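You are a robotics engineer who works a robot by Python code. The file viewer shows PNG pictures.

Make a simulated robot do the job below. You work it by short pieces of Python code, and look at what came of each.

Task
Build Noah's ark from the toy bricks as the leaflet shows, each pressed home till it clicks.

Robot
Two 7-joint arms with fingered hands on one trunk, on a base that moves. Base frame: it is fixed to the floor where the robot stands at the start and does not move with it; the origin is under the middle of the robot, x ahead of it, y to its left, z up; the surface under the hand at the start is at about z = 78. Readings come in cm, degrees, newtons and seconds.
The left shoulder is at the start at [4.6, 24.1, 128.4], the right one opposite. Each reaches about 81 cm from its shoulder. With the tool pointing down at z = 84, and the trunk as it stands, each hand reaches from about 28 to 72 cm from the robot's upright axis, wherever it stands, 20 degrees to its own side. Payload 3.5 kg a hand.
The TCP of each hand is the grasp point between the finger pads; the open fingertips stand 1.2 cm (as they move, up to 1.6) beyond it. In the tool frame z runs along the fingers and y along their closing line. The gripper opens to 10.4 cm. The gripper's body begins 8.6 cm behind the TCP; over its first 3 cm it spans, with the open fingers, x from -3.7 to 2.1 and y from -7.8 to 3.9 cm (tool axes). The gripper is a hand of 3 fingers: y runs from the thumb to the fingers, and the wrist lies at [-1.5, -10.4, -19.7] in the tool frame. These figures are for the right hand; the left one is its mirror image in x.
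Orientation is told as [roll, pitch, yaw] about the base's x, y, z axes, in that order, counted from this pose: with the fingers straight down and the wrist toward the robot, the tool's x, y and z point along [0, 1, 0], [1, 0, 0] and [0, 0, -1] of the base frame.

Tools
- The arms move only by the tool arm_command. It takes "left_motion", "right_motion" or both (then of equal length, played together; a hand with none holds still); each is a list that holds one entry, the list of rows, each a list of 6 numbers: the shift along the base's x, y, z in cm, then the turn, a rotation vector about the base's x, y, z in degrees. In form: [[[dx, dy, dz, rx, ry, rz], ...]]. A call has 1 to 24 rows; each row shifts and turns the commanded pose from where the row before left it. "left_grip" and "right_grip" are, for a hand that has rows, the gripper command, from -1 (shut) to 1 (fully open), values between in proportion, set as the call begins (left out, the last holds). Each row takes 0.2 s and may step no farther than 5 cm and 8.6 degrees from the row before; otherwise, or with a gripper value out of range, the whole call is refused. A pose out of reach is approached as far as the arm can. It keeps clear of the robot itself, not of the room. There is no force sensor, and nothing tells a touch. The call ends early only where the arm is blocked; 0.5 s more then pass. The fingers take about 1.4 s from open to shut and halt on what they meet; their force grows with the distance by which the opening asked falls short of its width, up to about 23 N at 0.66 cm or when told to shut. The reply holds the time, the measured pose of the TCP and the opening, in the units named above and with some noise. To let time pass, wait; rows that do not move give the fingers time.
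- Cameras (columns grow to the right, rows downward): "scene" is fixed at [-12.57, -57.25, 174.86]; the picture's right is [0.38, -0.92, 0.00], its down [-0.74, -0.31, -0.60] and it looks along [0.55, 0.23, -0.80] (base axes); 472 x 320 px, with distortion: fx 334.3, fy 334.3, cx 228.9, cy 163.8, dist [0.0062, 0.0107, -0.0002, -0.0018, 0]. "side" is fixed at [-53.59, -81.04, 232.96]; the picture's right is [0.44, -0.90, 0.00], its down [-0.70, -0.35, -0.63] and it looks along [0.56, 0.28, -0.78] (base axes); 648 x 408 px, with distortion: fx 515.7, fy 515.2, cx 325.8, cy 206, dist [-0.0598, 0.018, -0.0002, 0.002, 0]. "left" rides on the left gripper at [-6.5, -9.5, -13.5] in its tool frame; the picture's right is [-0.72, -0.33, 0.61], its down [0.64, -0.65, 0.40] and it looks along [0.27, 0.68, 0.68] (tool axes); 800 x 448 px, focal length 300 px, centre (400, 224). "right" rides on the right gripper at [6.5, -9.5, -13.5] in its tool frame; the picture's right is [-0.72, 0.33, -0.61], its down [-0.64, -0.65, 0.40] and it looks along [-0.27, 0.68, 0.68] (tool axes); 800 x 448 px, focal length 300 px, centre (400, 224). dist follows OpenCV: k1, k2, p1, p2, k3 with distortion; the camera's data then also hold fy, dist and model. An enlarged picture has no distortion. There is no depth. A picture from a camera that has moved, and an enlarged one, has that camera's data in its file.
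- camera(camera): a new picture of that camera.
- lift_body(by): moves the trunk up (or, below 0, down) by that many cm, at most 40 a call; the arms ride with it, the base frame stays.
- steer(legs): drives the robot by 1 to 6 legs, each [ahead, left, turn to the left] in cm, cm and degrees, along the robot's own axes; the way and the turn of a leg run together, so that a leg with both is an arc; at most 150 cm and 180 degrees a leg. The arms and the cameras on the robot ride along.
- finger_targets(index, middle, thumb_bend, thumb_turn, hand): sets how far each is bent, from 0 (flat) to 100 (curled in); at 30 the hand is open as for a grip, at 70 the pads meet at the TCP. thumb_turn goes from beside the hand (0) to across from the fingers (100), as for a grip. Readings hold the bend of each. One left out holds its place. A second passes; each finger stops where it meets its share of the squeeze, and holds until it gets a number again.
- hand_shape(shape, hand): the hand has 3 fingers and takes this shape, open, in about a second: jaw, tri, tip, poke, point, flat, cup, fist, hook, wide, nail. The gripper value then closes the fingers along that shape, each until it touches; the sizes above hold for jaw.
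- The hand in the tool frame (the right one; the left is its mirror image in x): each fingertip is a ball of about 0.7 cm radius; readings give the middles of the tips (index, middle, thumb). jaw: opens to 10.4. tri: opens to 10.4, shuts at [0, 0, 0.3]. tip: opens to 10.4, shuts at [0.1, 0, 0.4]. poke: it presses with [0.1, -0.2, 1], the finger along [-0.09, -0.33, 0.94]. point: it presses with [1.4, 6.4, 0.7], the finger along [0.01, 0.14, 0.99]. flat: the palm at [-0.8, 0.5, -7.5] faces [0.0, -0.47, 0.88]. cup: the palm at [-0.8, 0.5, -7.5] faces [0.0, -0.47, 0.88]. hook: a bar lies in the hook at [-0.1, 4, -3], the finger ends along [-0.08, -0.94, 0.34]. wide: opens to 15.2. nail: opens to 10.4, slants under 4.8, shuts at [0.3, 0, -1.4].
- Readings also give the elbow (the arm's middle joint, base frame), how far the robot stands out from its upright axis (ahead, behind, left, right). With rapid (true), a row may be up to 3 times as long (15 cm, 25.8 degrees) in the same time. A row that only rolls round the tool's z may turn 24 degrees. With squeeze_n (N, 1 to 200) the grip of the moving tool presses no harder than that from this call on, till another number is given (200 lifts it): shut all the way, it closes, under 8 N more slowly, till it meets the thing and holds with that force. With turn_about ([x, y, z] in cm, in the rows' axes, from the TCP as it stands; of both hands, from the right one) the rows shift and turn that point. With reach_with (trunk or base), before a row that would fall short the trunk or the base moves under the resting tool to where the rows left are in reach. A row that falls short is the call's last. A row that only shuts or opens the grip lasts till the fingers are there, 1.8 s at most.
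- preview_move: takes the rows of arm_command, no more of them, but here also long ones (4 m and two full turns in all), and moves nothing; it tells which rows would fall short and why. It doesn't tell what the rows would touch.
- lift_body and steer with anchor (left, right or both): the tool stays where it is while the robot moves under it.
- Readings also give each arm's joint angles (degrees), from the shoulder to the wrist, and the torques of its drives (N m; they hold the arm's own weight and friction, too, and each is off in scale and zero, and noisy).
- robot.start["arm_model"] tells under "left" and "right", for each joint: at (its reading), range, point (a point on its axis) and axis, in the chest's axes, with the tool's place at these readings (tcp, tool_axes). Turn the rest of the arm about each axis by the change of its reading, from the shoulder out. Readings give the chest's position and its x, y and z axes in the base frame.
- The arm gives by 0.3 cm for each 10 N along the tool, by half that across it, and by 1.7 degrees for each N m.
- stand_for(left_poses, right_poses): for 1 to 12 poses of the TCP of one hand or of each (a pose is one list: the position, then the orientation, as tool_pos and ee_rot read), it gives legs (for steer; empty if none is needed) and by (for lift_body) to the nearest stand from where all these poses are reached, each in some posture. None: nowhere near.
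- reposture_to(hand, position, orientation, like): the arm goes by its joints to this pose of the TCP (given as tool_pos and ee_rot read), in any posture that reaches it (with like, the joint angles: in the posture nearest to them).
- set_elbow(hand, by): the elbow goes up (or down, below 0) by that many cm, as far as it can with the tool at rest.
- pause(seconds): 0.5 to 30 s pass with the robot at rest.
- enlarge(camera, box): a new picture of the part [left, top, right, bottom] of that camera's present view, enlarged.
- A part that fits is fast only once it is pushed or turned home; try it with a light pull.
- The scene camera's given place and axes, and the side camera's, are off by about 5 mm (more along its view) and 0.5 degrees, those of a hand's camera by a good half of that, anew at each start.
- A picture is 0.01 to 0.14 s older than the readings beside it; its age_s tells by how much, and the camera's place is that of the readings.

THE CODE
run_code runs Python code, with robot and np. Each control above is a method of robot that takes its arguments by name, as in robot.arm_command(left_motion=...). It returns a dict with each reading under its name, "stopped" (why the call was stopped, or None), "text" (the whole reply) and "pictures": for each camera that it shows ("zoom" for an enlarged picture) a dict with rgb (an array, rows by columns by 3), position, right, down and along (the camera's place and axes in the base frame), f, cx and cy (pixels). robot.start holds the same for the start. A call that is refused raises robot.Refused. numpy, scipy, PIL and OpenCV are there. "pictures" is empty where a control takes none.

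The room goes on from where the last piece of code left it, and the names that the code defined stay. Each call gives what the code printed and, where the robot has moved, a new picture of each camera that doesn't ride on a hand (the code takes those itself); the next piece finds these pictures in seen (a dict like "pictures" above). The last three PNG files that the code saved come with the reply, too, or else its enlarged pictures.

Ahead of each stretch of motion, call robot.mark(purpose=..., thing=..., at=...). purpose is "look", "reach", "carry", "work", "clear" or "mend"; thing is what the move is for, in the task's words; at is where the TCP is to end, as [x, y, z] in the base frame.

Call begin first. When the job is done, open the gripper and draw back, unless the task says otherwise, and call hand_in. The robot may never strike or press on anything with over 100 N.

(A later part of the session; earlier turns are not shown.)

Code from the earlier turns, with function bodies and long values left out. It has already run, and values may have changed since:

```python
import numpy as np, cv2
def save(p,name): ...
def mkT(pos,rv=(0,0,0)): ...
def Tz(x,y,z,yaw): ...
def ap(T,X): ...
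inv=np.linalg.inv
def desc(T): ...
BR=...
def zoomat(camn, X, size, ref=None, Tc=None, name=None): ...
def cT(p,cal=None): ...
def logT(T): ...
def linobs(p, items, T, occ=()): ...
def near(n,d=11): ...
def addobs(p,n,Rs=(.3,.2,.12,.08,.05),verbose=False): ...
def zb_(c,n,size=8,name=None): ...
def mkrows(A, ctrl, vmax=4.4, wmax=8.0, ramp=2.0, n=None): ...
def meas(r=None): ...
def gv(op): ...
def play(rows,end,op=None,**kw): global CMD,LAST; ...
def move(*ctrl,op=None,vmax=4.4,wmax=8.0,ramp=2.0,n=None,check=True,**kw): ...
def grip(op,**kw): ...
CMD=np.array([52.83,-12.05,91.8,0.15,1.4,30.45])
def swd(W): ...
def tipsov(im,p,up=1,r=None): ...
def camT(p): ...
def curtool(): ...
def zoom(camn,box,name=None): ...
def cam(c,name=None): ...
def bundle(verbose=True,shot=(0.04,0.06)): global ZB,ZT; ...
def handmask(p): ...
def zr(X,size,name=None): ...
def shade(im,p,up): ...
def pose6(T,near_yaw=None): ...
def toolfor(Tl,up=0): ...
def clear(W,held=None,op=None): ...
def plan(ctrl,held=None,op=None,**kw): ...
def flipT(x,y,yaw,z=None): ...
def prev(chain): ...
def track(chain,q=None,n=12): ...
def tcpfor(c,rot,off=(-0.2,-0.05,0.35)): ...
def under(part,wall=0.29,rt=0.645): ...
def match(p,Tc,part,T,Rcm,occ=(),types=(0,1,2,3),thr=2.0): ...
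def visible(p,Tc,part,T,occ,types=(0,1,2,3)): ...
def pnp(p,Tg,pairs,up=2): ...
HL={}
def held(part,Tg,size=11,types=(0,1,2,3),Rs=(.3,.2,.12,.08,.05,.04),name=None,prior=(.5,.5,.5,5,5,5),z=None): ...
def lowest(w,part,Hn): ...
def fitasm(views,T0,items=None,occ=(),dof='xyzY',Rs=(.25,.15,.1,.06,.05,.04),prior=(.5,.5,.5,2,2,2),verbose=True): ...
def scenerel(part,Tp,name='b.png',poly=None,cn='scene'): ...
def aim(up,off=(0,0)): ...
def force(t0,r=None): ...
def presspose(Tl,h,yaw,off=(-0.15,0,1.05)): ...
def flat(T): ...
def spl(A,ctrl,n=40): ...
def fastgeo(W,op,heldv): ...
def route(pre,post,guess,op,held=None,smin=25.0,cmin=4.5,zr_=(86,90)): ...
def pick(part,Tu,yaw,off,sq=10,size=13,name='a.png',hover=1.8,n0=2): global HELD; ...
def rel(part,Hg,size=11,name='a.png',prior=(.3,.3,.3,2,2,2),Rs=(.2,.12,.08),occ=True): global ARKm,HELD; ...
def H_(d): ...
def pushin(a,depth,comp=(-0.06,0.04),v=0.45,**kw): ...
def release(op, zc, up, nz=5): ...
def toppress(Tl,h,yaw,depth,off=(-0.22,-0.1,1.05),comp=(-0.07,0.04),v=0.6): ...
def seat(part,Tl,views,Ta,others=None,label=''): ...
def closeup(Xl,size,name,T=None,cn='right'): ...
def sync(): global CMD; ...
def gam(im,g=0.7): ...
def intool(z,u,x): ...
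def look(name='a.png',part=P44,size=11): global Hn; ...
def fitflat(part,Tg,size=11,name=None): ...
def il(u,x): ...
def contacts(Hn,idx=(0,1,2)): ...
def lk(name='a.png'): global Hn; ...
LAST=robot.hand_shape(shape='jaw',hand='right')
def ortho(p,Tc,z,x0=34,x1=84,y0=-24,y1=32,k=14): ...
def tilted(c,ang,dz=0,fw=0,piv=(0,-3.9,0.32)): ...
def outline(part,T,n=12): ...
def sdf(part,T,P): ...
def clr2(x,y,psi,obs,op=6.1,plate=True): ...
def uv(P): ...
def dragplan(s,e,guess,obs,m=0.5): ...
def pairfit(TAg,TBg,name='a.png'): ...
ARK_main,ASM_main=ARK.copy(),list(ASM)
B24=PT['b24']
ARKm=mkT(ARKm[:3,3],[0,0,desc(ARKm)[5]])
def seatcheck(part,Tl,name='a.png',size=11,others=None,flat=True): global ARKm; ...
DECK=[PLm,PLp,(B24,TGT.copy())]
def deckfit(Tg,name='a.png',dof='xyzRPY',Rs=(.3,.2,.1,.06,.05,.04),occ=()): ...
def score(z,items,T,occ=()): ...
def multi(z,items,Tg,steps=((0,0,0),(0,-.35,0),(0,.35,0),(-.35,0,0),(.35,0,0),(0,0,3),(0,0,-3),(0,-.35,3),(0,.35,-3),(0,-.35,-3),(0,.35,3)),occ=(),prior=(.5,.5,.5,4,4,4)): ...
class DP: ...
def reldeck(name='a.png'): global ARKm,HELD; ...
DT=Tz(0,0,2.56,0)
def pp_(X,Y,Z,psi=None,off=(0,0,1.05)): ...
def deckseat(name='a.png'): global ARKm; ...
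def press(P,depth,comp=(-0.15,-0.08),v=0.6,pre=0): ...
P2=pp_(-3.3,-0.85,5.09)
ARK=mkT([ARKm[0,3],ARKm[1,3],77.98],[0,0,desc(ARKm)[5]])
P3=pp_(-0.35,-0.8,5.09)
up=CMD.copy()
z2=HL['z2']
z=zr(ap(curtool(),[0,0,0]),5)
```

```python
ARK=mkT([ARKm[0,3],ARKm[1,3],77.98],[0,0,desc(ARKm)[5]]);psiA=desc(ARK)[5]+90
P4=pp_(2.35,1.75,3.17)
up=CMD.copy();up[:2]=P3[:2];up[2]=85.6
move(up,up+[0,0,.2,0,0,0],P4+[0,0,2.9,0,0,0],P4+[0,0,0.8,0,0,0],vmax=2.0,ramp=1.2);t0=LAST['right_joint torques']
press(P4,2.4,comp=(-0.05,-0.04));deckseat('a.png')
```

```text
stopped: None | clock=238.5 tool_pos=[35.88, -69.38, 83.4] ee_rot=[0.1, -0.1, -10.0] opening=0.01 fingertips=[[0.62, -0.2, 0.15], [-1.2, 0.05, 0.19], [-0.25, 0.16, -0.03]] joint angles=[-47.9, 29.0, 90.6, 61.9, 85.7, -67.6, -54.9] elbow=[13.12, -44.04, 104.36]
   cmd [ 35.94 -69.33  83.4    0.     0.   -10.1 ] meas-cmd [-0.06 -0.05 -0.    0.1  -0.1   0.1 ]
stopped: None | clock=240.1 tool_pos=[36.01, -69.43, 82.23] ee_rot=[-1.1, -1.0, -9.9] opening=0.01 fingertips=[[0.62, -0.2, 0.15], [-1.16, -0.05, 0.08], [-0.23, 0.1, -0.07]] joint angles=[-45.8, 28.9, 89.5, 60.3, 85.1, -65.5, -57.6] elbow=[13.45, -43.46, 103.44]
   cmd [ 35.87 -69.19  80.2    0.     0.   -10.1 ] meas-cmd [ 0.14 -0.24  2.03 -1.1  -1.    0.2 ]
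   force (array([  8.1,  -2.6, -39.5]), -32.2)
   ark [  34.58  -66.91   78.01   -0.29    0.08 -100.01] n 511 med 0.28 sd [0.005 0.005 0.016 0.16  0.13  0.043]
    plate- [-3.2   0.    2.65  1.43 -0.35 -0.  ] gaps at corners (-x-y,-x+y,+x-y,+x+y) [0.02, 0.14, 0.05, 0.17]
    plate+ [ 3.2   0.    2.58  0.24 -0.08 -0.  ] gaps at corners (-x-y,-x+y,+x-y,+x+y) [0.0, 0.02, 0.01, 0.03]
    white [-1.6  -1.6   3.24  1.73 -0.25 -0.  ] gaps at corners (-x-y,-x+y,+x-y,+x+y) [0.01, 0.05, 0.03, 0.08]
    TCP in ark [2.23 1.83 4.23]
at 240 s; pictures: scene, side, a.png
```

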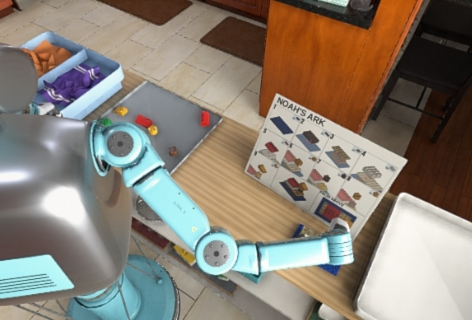

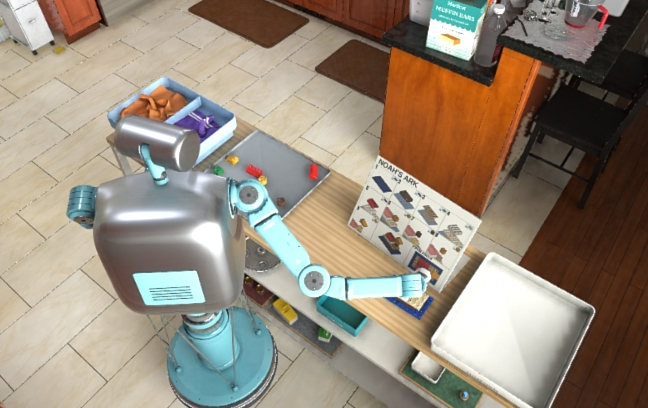

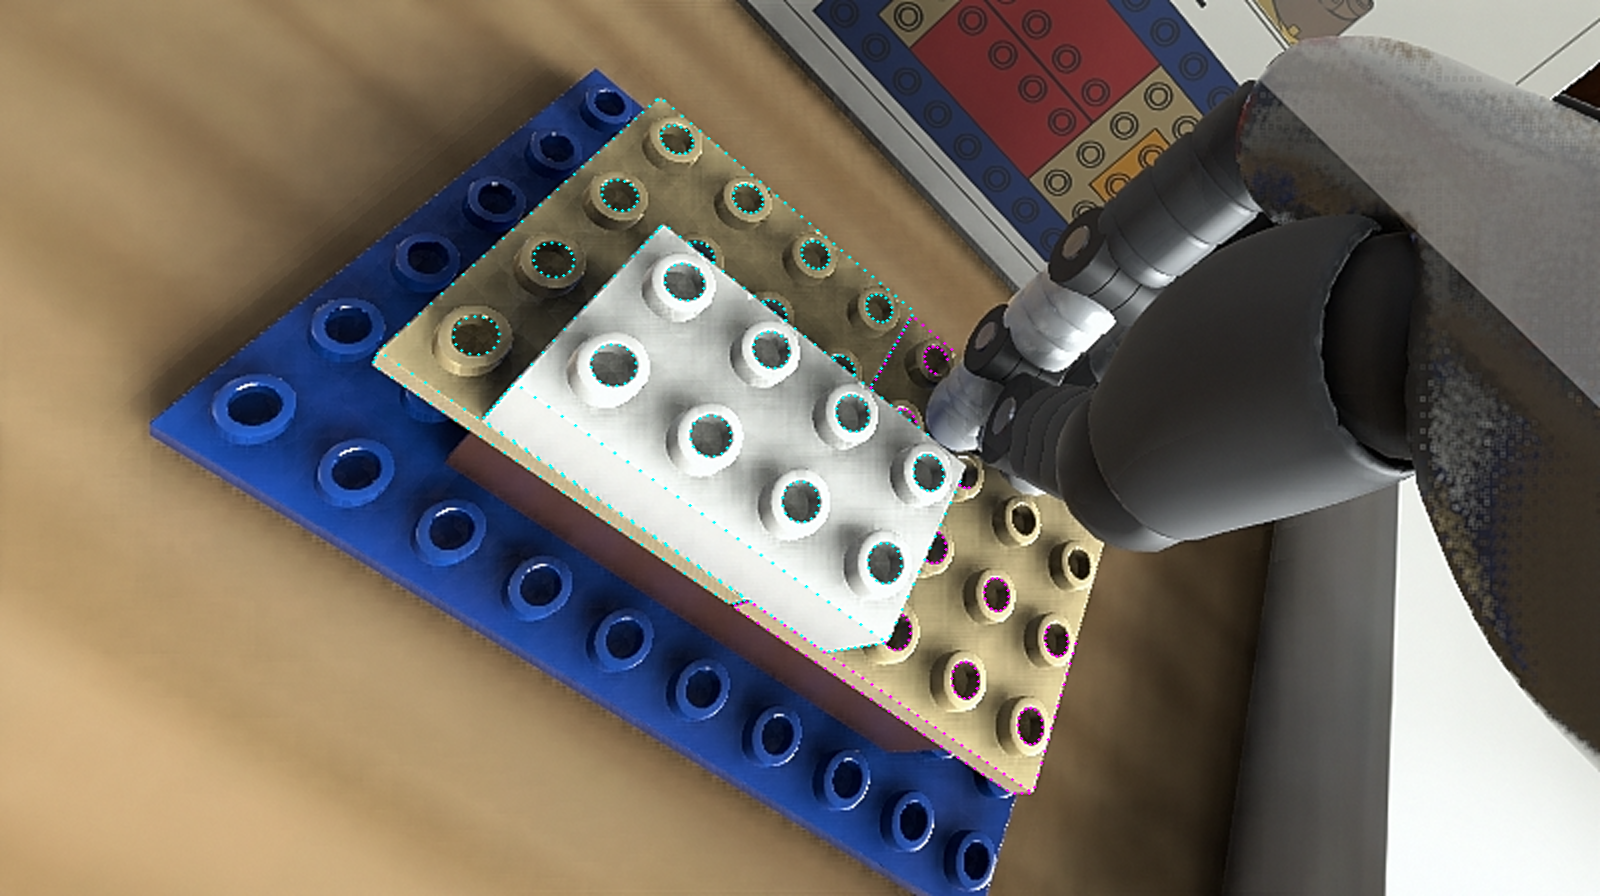

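```python
ARK=mkT([ARKm[0,3],ARKm[1,3],77.98],[0,0,desc(ARKm)[5]]);psiA=desc(ARK)[5]+90
P5=pp_(-2.45,1.8,3.17)
up=CMD.copy();up[:2]=P4[:2];up[2]=83.6
move(up,up+[0,0,.1,0,0,0],P5+[0,0,1.0,0,0,0],P5+[0,0,0.7,0,0,0],vmax=2.0,ramp=1.2);t0=LAST['right_joint torques']
press(P5,2.6,comp=(-0.05,-0.04));deckseat('a.png')
```

```text
stopped: None | clock=241.8 tool_pos=[36.7, -64.83, 83.3] ee_rot=[0.0, -0.1, -9.9] opening=0.01 fingertips=[[0.62, -0.2, 0.15], [-1.2, 0.07, 0.24], [-0.32, 0.15, -0.06]] joint angles=[-47.2, 21.2, 87.7, 78.8, 81.7, -65.9, -44.7] elbow=[9.84, -41.6, 103.0]
   cmd [ 36.78 -64.81  83.3    0.     0.   -10.01] meas-cmd [-0.08 -0.02 -0.01  0.   -0.1   0.11]
stopped: None | clock=243.7 tool_pos=[37.03, -64.56, 82.28] ee_rot=[-1.0, -1.3, -10.0] opening=0.01 fingertips=[[0.62, -0.2, 0.15], [-1.17, -0.37, 0.13], [-0.17, -0.1, -0.01]] joint angles=[-45.4, 21.0, 86.4, 77.5, 81.0, -63.7, -46.8] elbow=[10.33, -41.4, 102.05]
   cmd [ 36.7  -64.66  80.01   0.     0.   -10.01] meas-cmd [ 0.33  0.1   2.27 -1.   -1.3   0.01]
   force (array([  4.9,  -3.3, -41.2]), -36.5)
   ark [  34.68  -66.68   78.08    0.02   -0.04 -100.14] n 429 med 0.33 sd [0.007 0.007 0.022 0.196 0.163 0.054]
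    plate- [-3.2  -0.    2.57 -0.3  -0.15  0.  ] gaps at corners (-x-y,-x+y,+x-y,+x+y) [0.02, -0.01, 0.03, 0.01]
    plate+ [ 3.2  -0.    2.58  0.16  0.23  0.  ] gaps at corners (-x-y,-x+y,+x-y,+x+y) [0.02, 0.04, 0.0, 0.02]
    white [-1.6  -1.6   3.23 -0.27 -0.06  0.  ] gaps at corners (-x-y,-x+y,+x-y,+x+y) [0.03, 0.03, 0.04, 0.03]
    TCP in ark [-2.5   1.94  4.2 ]
at 244 s; pictures: scene, side, a.png
```

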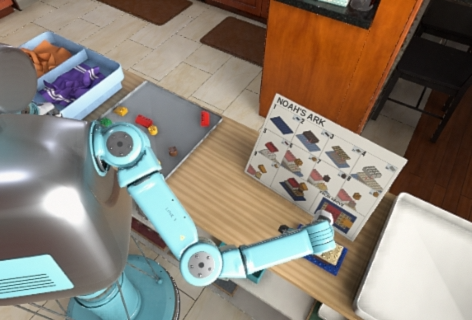

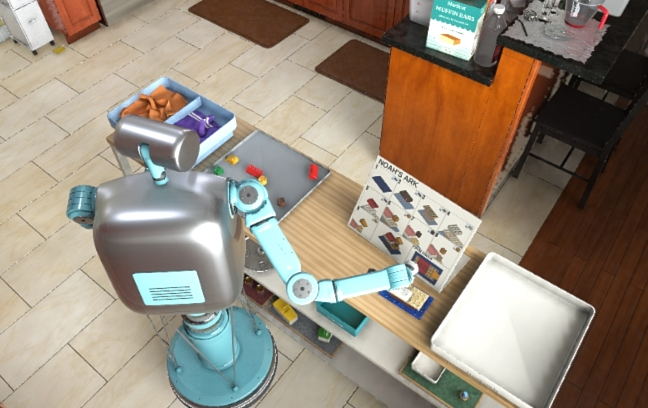

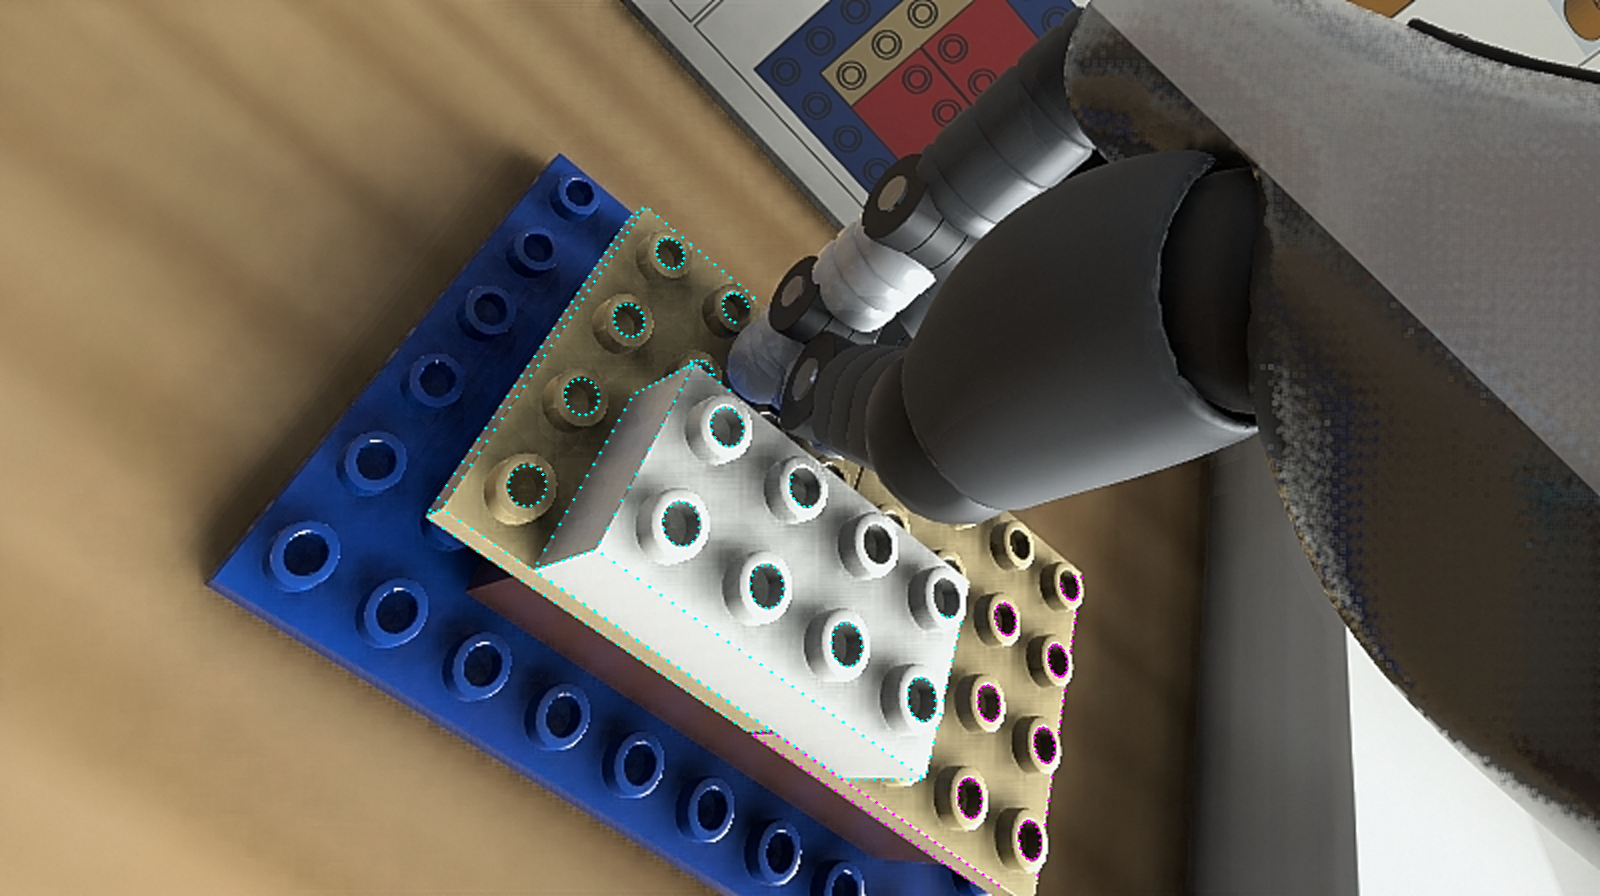

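```python
closeup([-3.6,-3.2,2.7],3,'a.png');closeup([1.2,-3.2,2.7],3,'b.png')
```

```text
at 244 s; pictures: a.png, b.png
```

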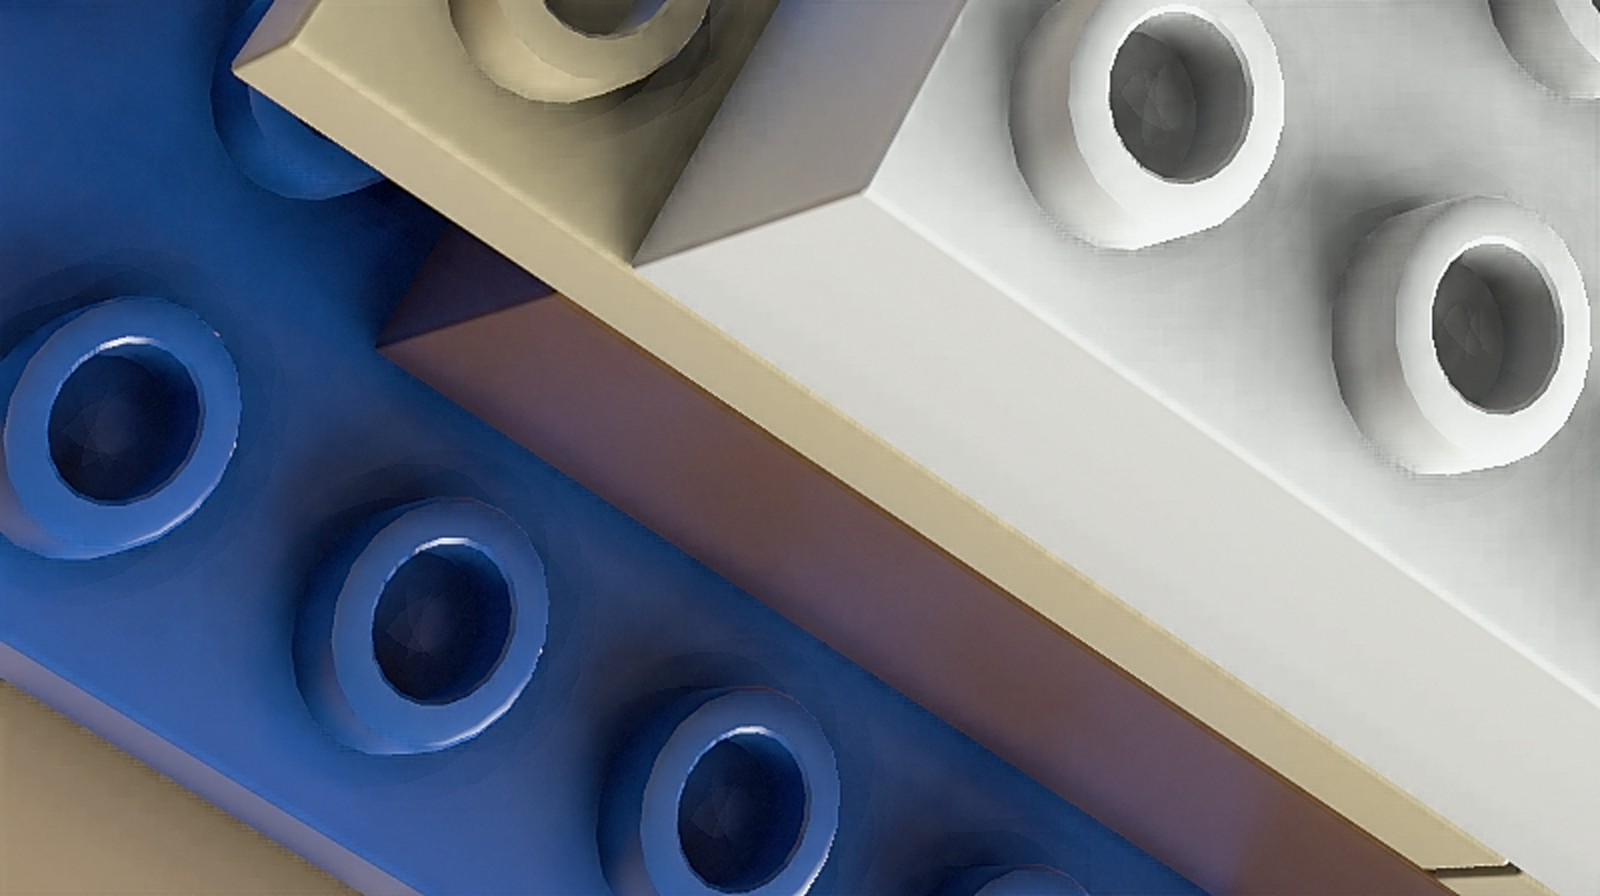

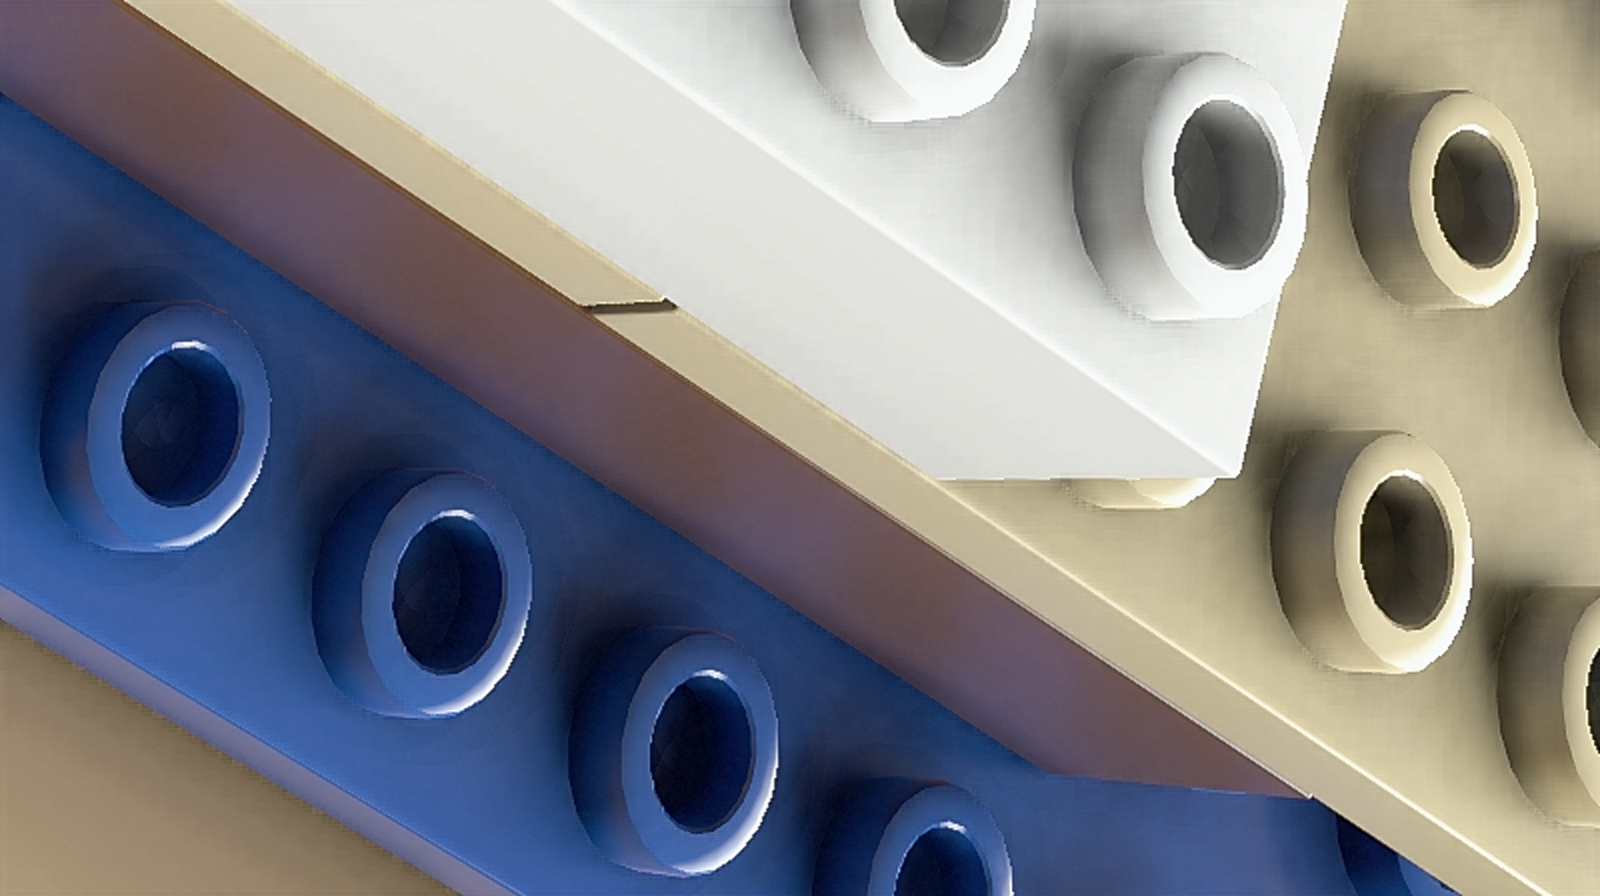

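```python
ARK=mkT([ARKm[0,3]-0.05,ARKm[1,3]-0.05,77.98],[0,0,desc(ARKm)[5]]);psiA=desc(ARK)[5]+90
P6=pp_(-2.45,-0.8,5.09)
up=CMD.copy();up[:2]=P5[:2];up[2]=85.4
move(up,up+[0,0,.3,0,0,0],P6+[0,0,1.0,0,0,0],P6+[0,0,0.6,0,0,0],vmax=2.0,ramp=1.2);t0=LAST['right_joint torques']
press(P6,2.45,comp=(-0.05,-0.04));deckseat('a.png');closeup([-1.5,-3.2,2.7],3,'b.png')
```

```text
stopped: None | clock=245.5 tool_pos=[34.27, -64.18, 85.25] ee_rot=[-0.1, -0.2, -10.0] opening=0.01 fingertips=[[0.51, -0.22, 0.18], [-1.17, 0.11, 0.29], [-0.28, 0.06, -0.06]] joint angles=[-49.8, 17.4, 90.4, 83.4, 83.6, -68.2, -44.2] elbow=[7.87, -40.54, 103.79]
   cmd [ 34.28 -64.18  85.12   0.     0.   -10.14] meas-cmd [-0.01  0.    0.12 -0.1  -0.2   0.14]
stopped: None | clock=247.3 tool_pos=[34.23, -64.12, 84.36] ee_rot=[-0.5, -1.0, -9.9] opening=0.01 fingertips=[[0.55, -0.28, 0.22], [-0.83, 0.11, 0.22], [-0.11, 0.12, -0.02]] joint angles=[-48.5, 17.6, 89.6, 81.9, 83.2, -66.8, -45.9] elbow=[8.25, -40.69, 102.97]
   cmd [ 34.2  -64.04  82.08   0.     0.   -10.14] meas-cmd [ 0.03 -0.08  2.28 -0.5  -1.    0.24]
   force (array([ 10.3,  -2.6, -48. ]), -40.5)
   ark [ 34.52 -66.81  77.88  -0.11   0.   -99.95] n 575 med 0.28 sd [0.006 0.007 0.016 0.129 0.122 0.05 ]
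    plate- [-3.2   0.    2.55 -0.01 -0.22 -0.  ] gaps at corners (-x-y,-x+y,+x-y,+x+y) [-0.02, -0.02, 0.0, 0.0]
    plate+ [3.2  0.   2.59 0.48 0.13 0.  ] gaps at corners (-x-y,-x+y,+x-y,+x+y) [0.02, 0.06, 0.01, 0.05]
    white [-1.6  -1.6   3.17 -0.34  0.05 -0.  ] gaps at corners (-x-y,-x+y,+x-y,+x+y) [-0.03, -0.04, -0.03, -0.04]
    TCP in ark [-2.6  -0.76  6.48]
at 247 s; pictures: scene, side, a.png, b.png
```

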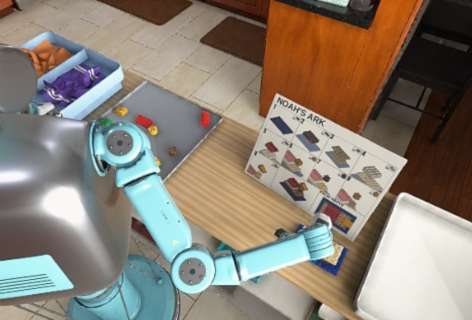

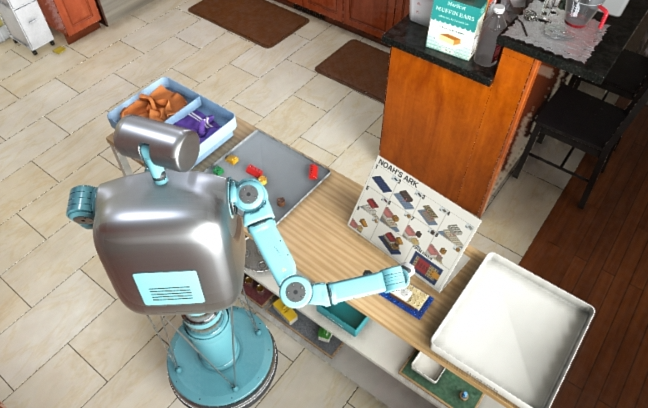

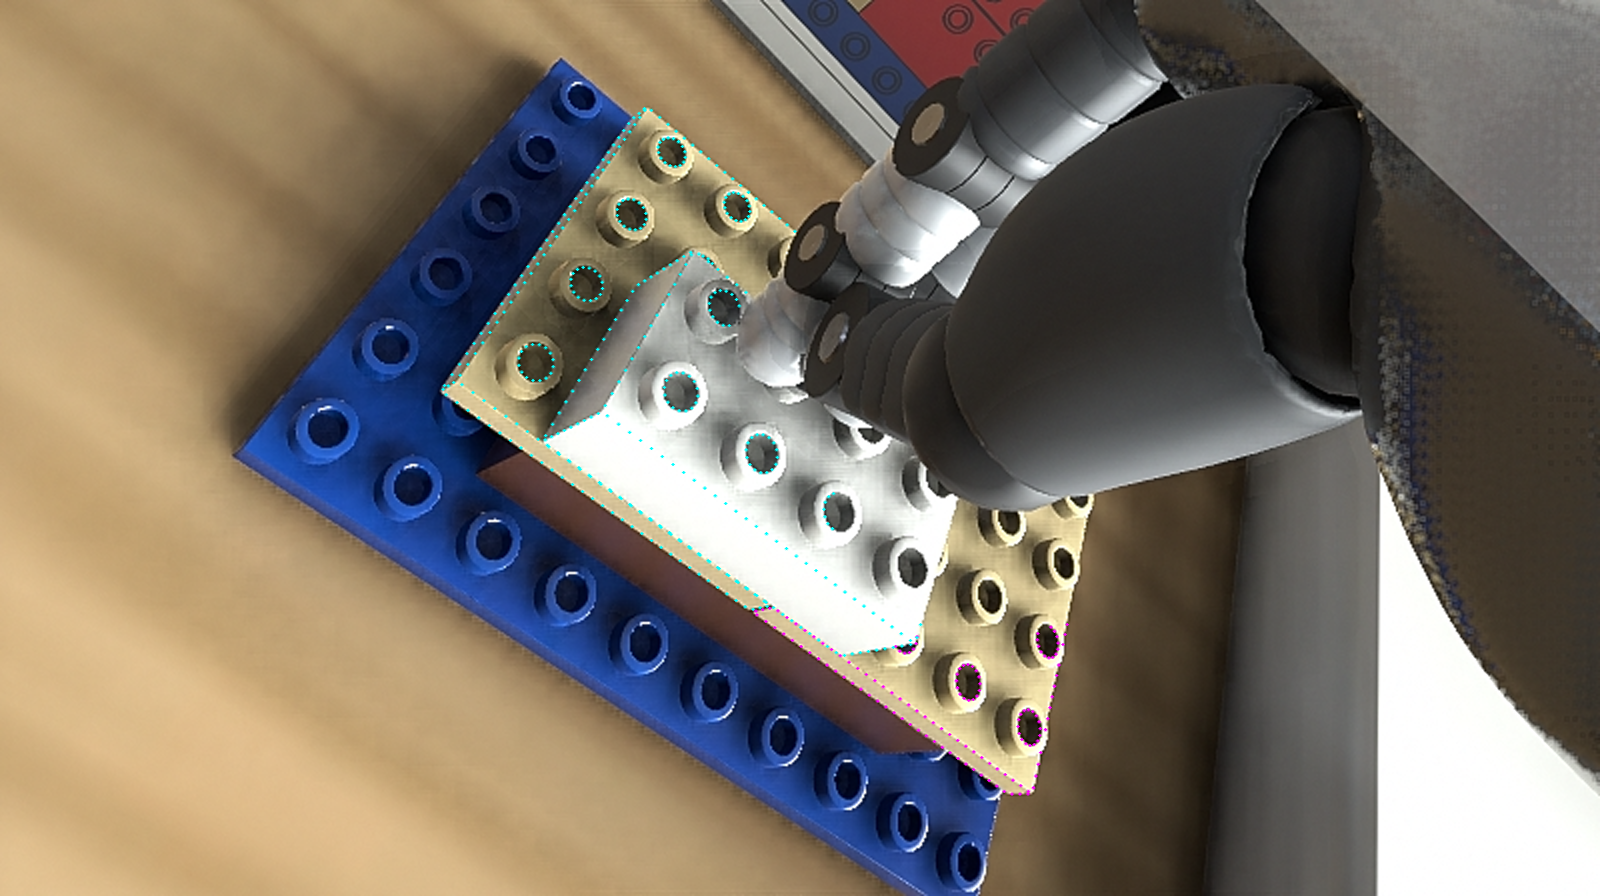

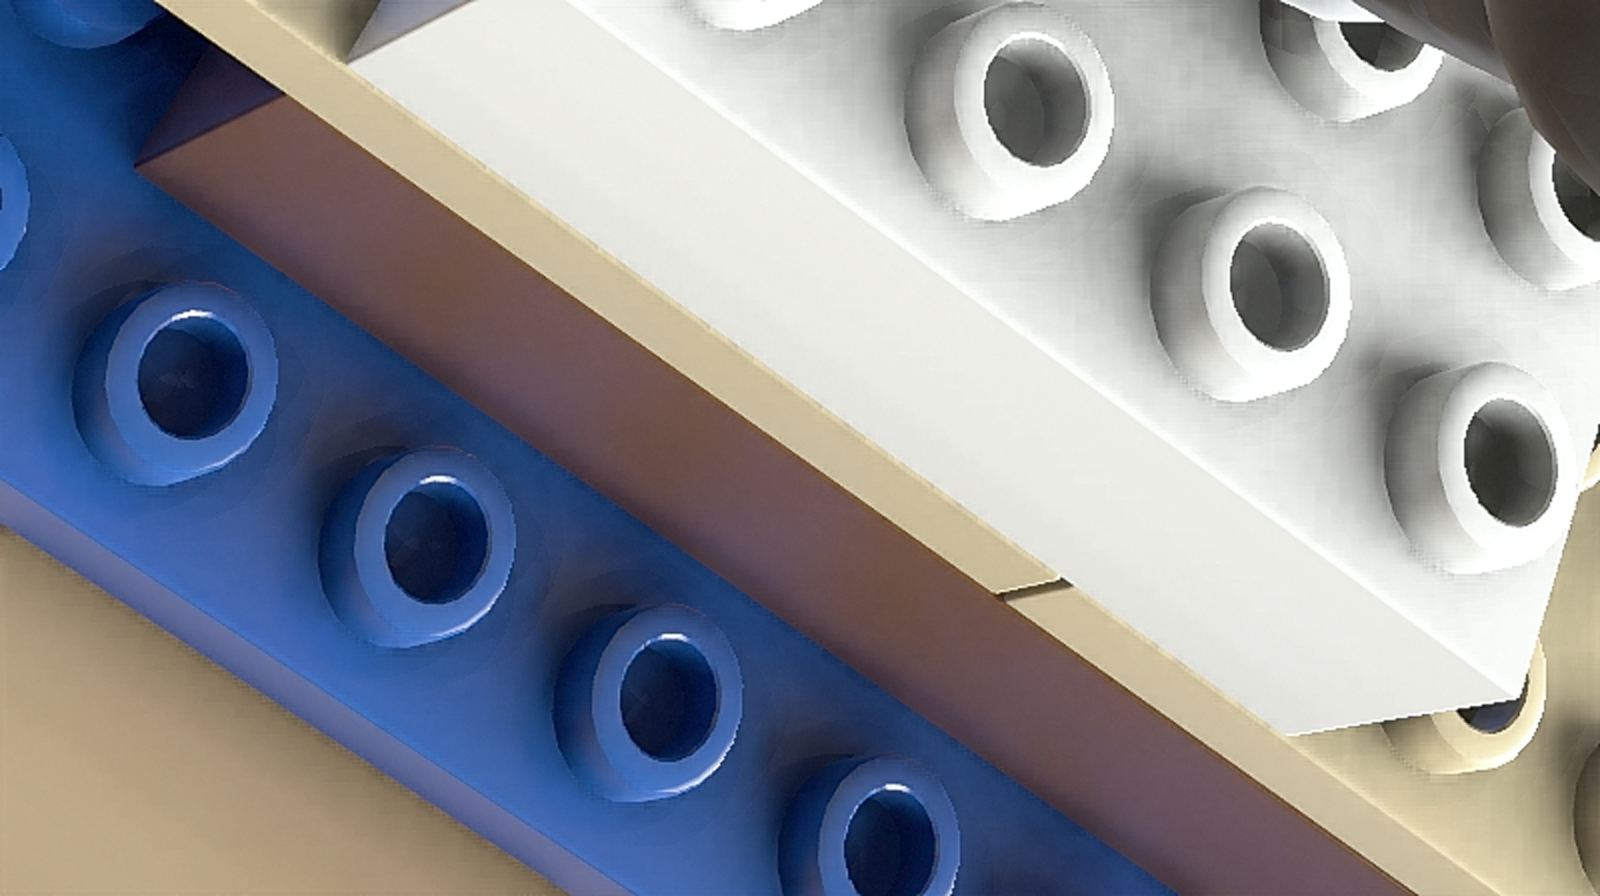

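```python
ARK=mkT([34.5,-66.85,77.98],[0,0,-99.98]);ASM=list(ASM_main)+[(q,DT@Tl) for q,Tl in DECK]
def reachplan(part,Tb,psi,op,guess,up=2.5,off=(-0.15,-0.03,1.66),pre=None):
    g=tcpfor([Tb[0,3],Tb[1,3],78.38],[0,0,psi],off)
    u=CMD.copy();u[2]=max(meas()[2],CMD[2])+up;u[3:5]=0
    ctrl=route(pre or [u,u+[0,0,.5,0,0,0]],[g+[0,0,5,0,0,0],g+[0,0,2.5,0,0,0],g],guess,op)
    s_,c_,ok,W=plan(ctrl,op=op);print([np.round(w[[0,1,2,5]],1).tolist() for w in W]);return ctrl,g,ok
Tw=BR['whiteA'][1];psi=desc(Tw)[5]+180
ctrl,g,ok=reachplan(B24,Tw,psi,8,[[38,-50,87.5,0],[43,-33,87,15],[46,-15,86.5,17]],up=2.2)
```

```text
[[43.3, -40.7, 87.5, 1.0], [48.8, -31.1, 86.9, 10.7], [59.5, -9.0, 86.1, 10.2]]
rows 21 swd min/max 25.0 48.4 at [ 52.  -24.3  86.7   0.    0.    9.9] leaflet 4.5 at [ 48.1 -32.   87.    0.    0.    7.9]
every row is in reach
[[34.2, -64.0, 82.1, -10.1], [34.2, -64.0, 83.2, -10.1], [34.4, -63.5, 86.3, -9.9], [35.9, -59.6, 87.0, -8.0], [37.5, -55.6, 87.2, -6.1], [39.1, -51.6, 87.3, -4.1], [40.7, -47.6, 87.3, -1.9], [42.4, -43.6, 87.3, 0.4], [44.2, -39.7, 87.3, 3.0], [46.1, -35.8, 87.2, 5.7], [48.1, -32.0, 87.0, 7.9], [50.1, -28.2, 86.8, 9.2], [52.0, -24.3, 86.7, 9.9], [53.6, -20.3, 86.5, 10.3], [54.8, -16.2, 86.3, 10.7], [55.2, -11.9, 86.1, 11.2], [54.2, -7.7, 85.9, 12.2], [51.8, -4.2, 85.5, 13.5], [48.7, -1.3, 85.0, 15.0], [45.3, 1.2, 83.9, 16.5], [44.3, 1.9, 81.1, 17.0], [44.3, 2.0, 80.0, 17.0]]
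at 247 s; pictures: scene, side
```

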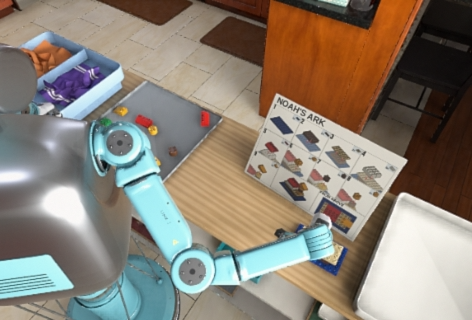

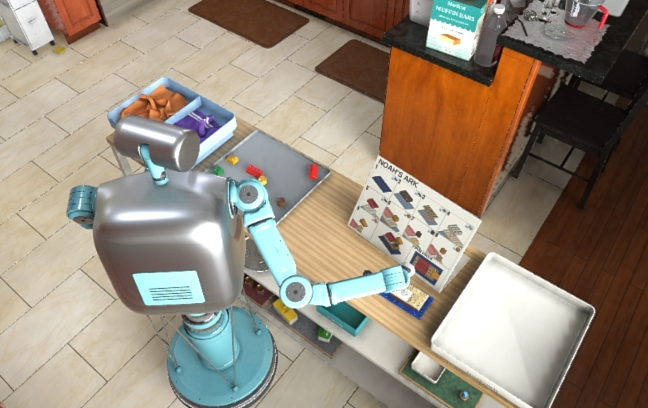

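```python
def goreach(ctrl,op,thing,nrise=3,**kw):
    robot.mark(purpose='clear',thing='ark',at=[round(v,1) for v in ctrl[0][:3]])
    move(ctrl[0],n=nrise,ramp=1,check=False)
    robot.mark(purpose='reach',thing=thing,at=[round(v,1) for v in ctrl[-1][:3]])
    move(*ctrl[2:],op=op,ramp=2.5,**kw)
goreach(ctrl,8.0,'second white brick')
Tw,Hw=fitflat(B24,mkT([0,0,0.02])@Tw,name='a.png')
```

```text
stopped: None | clock=248.4 tool_pos=[34.35, -64.1, 86.66] ee_rot=[0.0, -0.1, -10.0] opening=0.01 fingertips=[[0.55, -0.28, 0.22], [-0.87, 0.01, 0.25], [-0.11, 0.12, -0.02]] joint angles=[-51.1, 17.6, 91.5, 84.8, 84.2, -69.1, -42.6] elbow=[7.47, -40.82, 104.21]
   cmd [ 34.2  -64.04  86.56   0.     0.   -10.14] meas-cmd [ 0.15 -0.06  0.1   0.   -0.1   0.14]
stopped: None | clock=252.9 tool_pos=[44.32, 1.97, 80.03] ee_rot=[-0.1, -0.1, 16.8] opening=8.1 fingertips=[[0.58, 4.73, 0.4], [-1.13, 4.73, 0.46], [-0.04, -4.79, 0.27]] joint angles=[-2.1, 14.7, -27.2, 135.2, -17.3, -91.6, 40.4] elbow=[22.94, -25.85, 88.77]
   cmd [44.27  1.95 80.04  0.    0.   16.98] meas-cmd [ 0.05  0.02 -0.01 -0.1  -0.1  -0.18]
[  44.28    1.79   78.34   -0.08    0.13 -163.17] n 192 med px 0.21 sd [0.03  0.008 0.033 0.235 0.249 0.124]
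   in tool [ -0.16  -0.1    1.69 179.82  -0.03 -90.03]
at 253 s; pictures: scene, side, a.png
```

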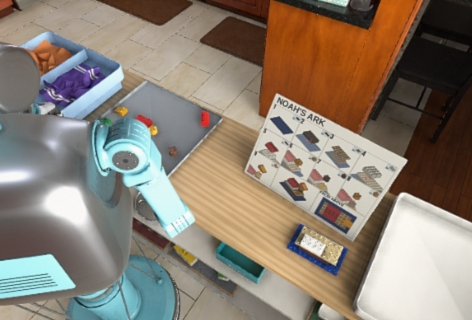

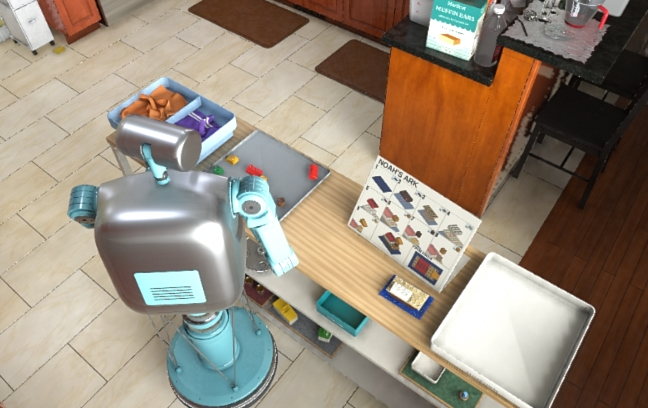

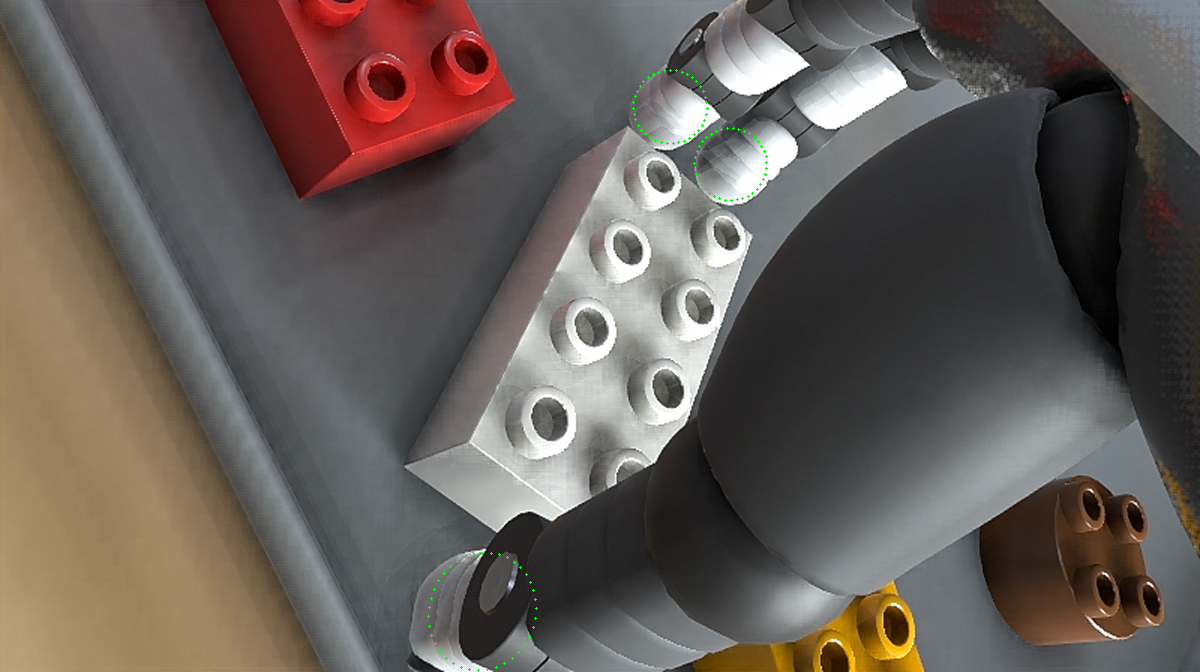

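```python
play([[0.]*6]*4,CMD,0,squeeze_n=8);HELD=held(B24,Tw,11,prior=(.3,.3,.3,3,3,3))
def scenefit(name='b.png',dof='xyY',cn='scene',size=15):
    zs=zoomat(cn,ap(ARK,[0,0,3.5]),size,Tc=cT(cam(cn)));T=fitasm([(zs,cT(zs))],ARK,dof=dof,Rs=(.4,.25,.15,.1,.06));HL['zs']=zs
    save(cv2.resize(zs['rgb'],None,fx=3,fy=3,interpolation=cv2.INTER_CUBIC),name);return T
Ts=scenefit()
TGT=Tz(-1.6,1.6,3.2,180)
def carryplan(part,guess,off=(0,0),up=1.3,lift=3.5,rise=3.2):
    h=pose6(ARK@Tz(off[0],off[1],up,0)@TGT@inv(HELD));u=CMD+[0,0,lift,0,0,0]
    ctrl=route([u,u+[0,0,1.5,0,0,0]],[h+[0,0,rise+.5,0,0,0],h+[0,0,rise*.6,0,0,0],h],guess,LAST['right_opening'],held=(part,HELD))
    s_,c_,ok,W=plan(ctrl,held=(part,HELD));print([np.round(np.r_[w[:2],w[5],lowest(w,part,HELD)[0]],1).tolist() for w in W]);return ctrl,h,ok
ctrl,h,ok=carryplan(B24,[[50,-12,86.5,-35],[46,-31,87,-72],[39,-50,87.5,-90]],off=(0,0.5));print(h)
```

```text
stopped: None | clock=254.9 tool_pos=[44.35, 1.96, 80.07] ee_rot=[0.0, -0.2, 16.8] opening=5.77 fingertips=[[0.61, 3.46, 0.36], [-1.07, 3.45, 0.37], [0.0, -3.88, 0.24]] joint angles=[-2.0, 14.7, -27.1, 135.2, -17.2, -91.6, 40.4] elbow=[23.3, -25.47, 88.81]
   cmd [44.27  1.95 80.04  0.    0.   16.98] meas-cmd [ 0.08  0.01  0.03  0.   -0.2  -0.18]
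[  44.12    1.78   78.43   -1.05    0.08 -163.53] n 138 med px 0.25 sd [0.041 0.01  0.048 0.263 0.38  0.177]
   in tool [ -0.1   -0.28   1.64 178.95   0.12 -89.67]
   ark [  34.6   -66.82   77.98    0.      0.   -100.06] n 1489 med 0.19 sd [0.003 0.003 0.033]
[[54.2, -8.1, 86.3, -33.0], [51.8, -26.7, 86.9, -59.0], [46.9, -38.9, 87.5, -79.0]]
rows 23 swd min/max 25.0 42.4 at [ 49.7 -31.4  87.1  -0.   -0.  -66.6] leaflet 4.4 at [ 49.7 -31.4  87.1  -0.   -0.  -66.6]
every row is in reach
[[44.3, 2.0, 17.0, 78.4], [44.3, 1.9, 17.0, 79.4], [44.7, 1.5, 14.6, 82.4], [46.3, -0.1, 6.8, 83.3], [47.8, -1.7, -1.1, 83.7], [49.3, -3.6, -8.9, 84.0], [50.6, -5.6, -16.7, 84.2], [51.7, -8.0, -24.5, 84.4], [52.5, -10.9, -32.4, 84.6], [52.8, -14.6, -40.2, 84.8], [52.6, -18.8, -47.7, 85.0], [51.9, -23.1, -54.2, 85.1], [50.9, -27.3, -60.5, 85.3], [49.7, -31.4, -66.6, 85.5], [48.3, -35.4, -72.2, 85.6], [46.7, -39.5, -77.1, 85.7], [45.2, -43.5, -81.2, 85.8], [43.7, -47.5, -85.0, 85.9], [42.2, -51.6, -88.4, 85.9], [40.7, -55.6, -91.7, 85.9], [39.2, -59.6, -94.8, 85.8], [37.8, -63.7, -97.9, 85.4], [36.9, -65.9, -99.6, 83.6], [36.9, -65.9, -99.7, 82.5]]
[ 36.93222477 -65.93371268  84.11841385  -1.05320546  -0.10942103 -99.65267686]
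at 255 s; pictures: scene, side, b.png
```

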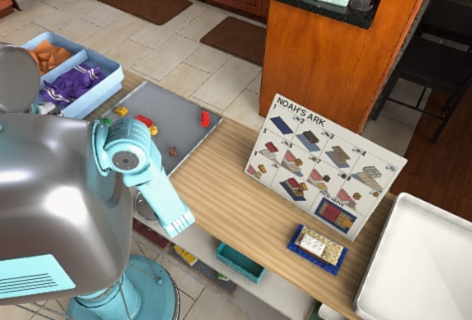

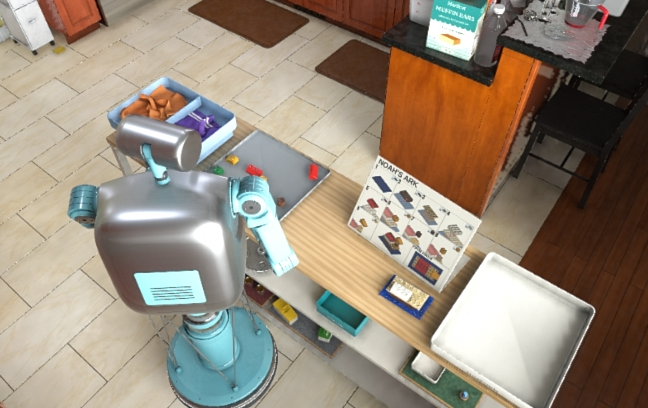

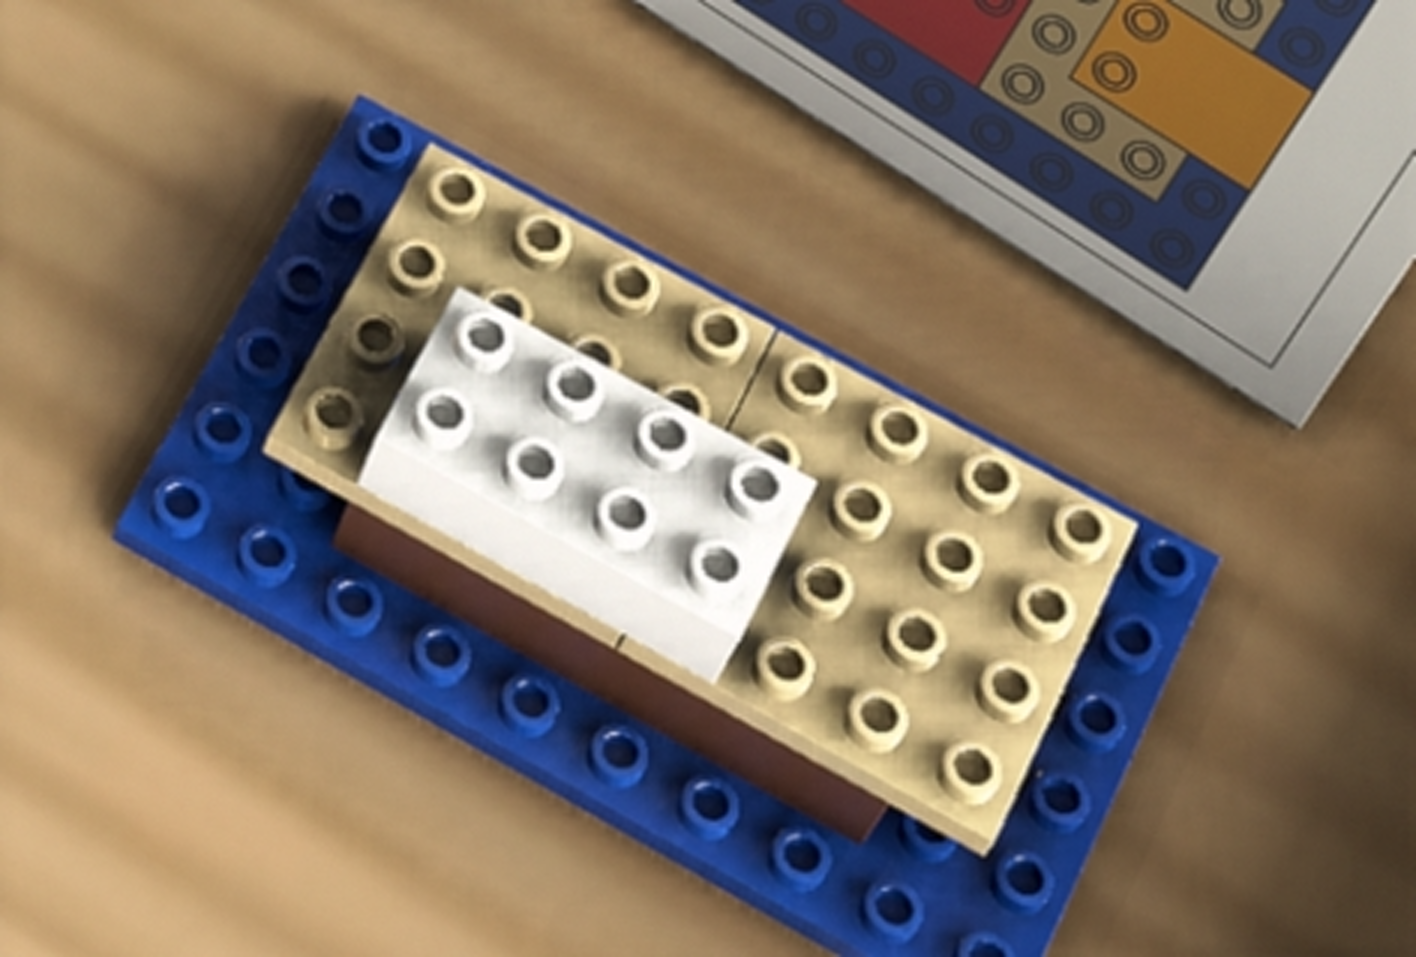

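```python
robot.mark(purpose='carry',thing='second white brick',at=[round(v,1) for v in h[:3]])
move(*ctrl,ramp=2.5);Rl=rel(B24,HELD)
```

```text
stopped: None | clock=260.1 tool_pos=[37.01, -65.81, 84.2] ee_rot=[-0.8, 0.0, -99.4] opening=5.76 fingertips=[[0.61, 3.46, 0.36], [-1.07, 3.45, 0.37], [0.16, -3.84, 0.25]] joint angles=[-7.5, 21.7, 92.6, 98.7, -9.0, -92.4, 38.3] elbow=[22.81, -34.36, 92.14]
   cmd [ 36.93 -65.93  84.12  -1.05  -0.11 -99.65] meas-cmd [0.08 0.12 0.08 0.25 0.11 0.25]
[ 37.04 -65.51  82.59  -0.8   -0.41  79.72] n 140 med px 0.32 sd [0.024 0.03  0.047 0.44  0.3   0.209]
   ark [ 34.73 -66.75  78.1   -0.07  -0.05 -99.95] n 1306 med 0.24 sd [0.005 0.005 0.013 0.065 0.09  0.03 ]
   held [  0.    -0.3    1.61 178.4    0.42 -89.13] 
   REL [ -1.61   2.06   4.49  -0.87  -0.46 179.67] target [ -1.6   1.6   3.2   0.    0.  180. ]
at 260 s; pictures: scene, side, a.png
```

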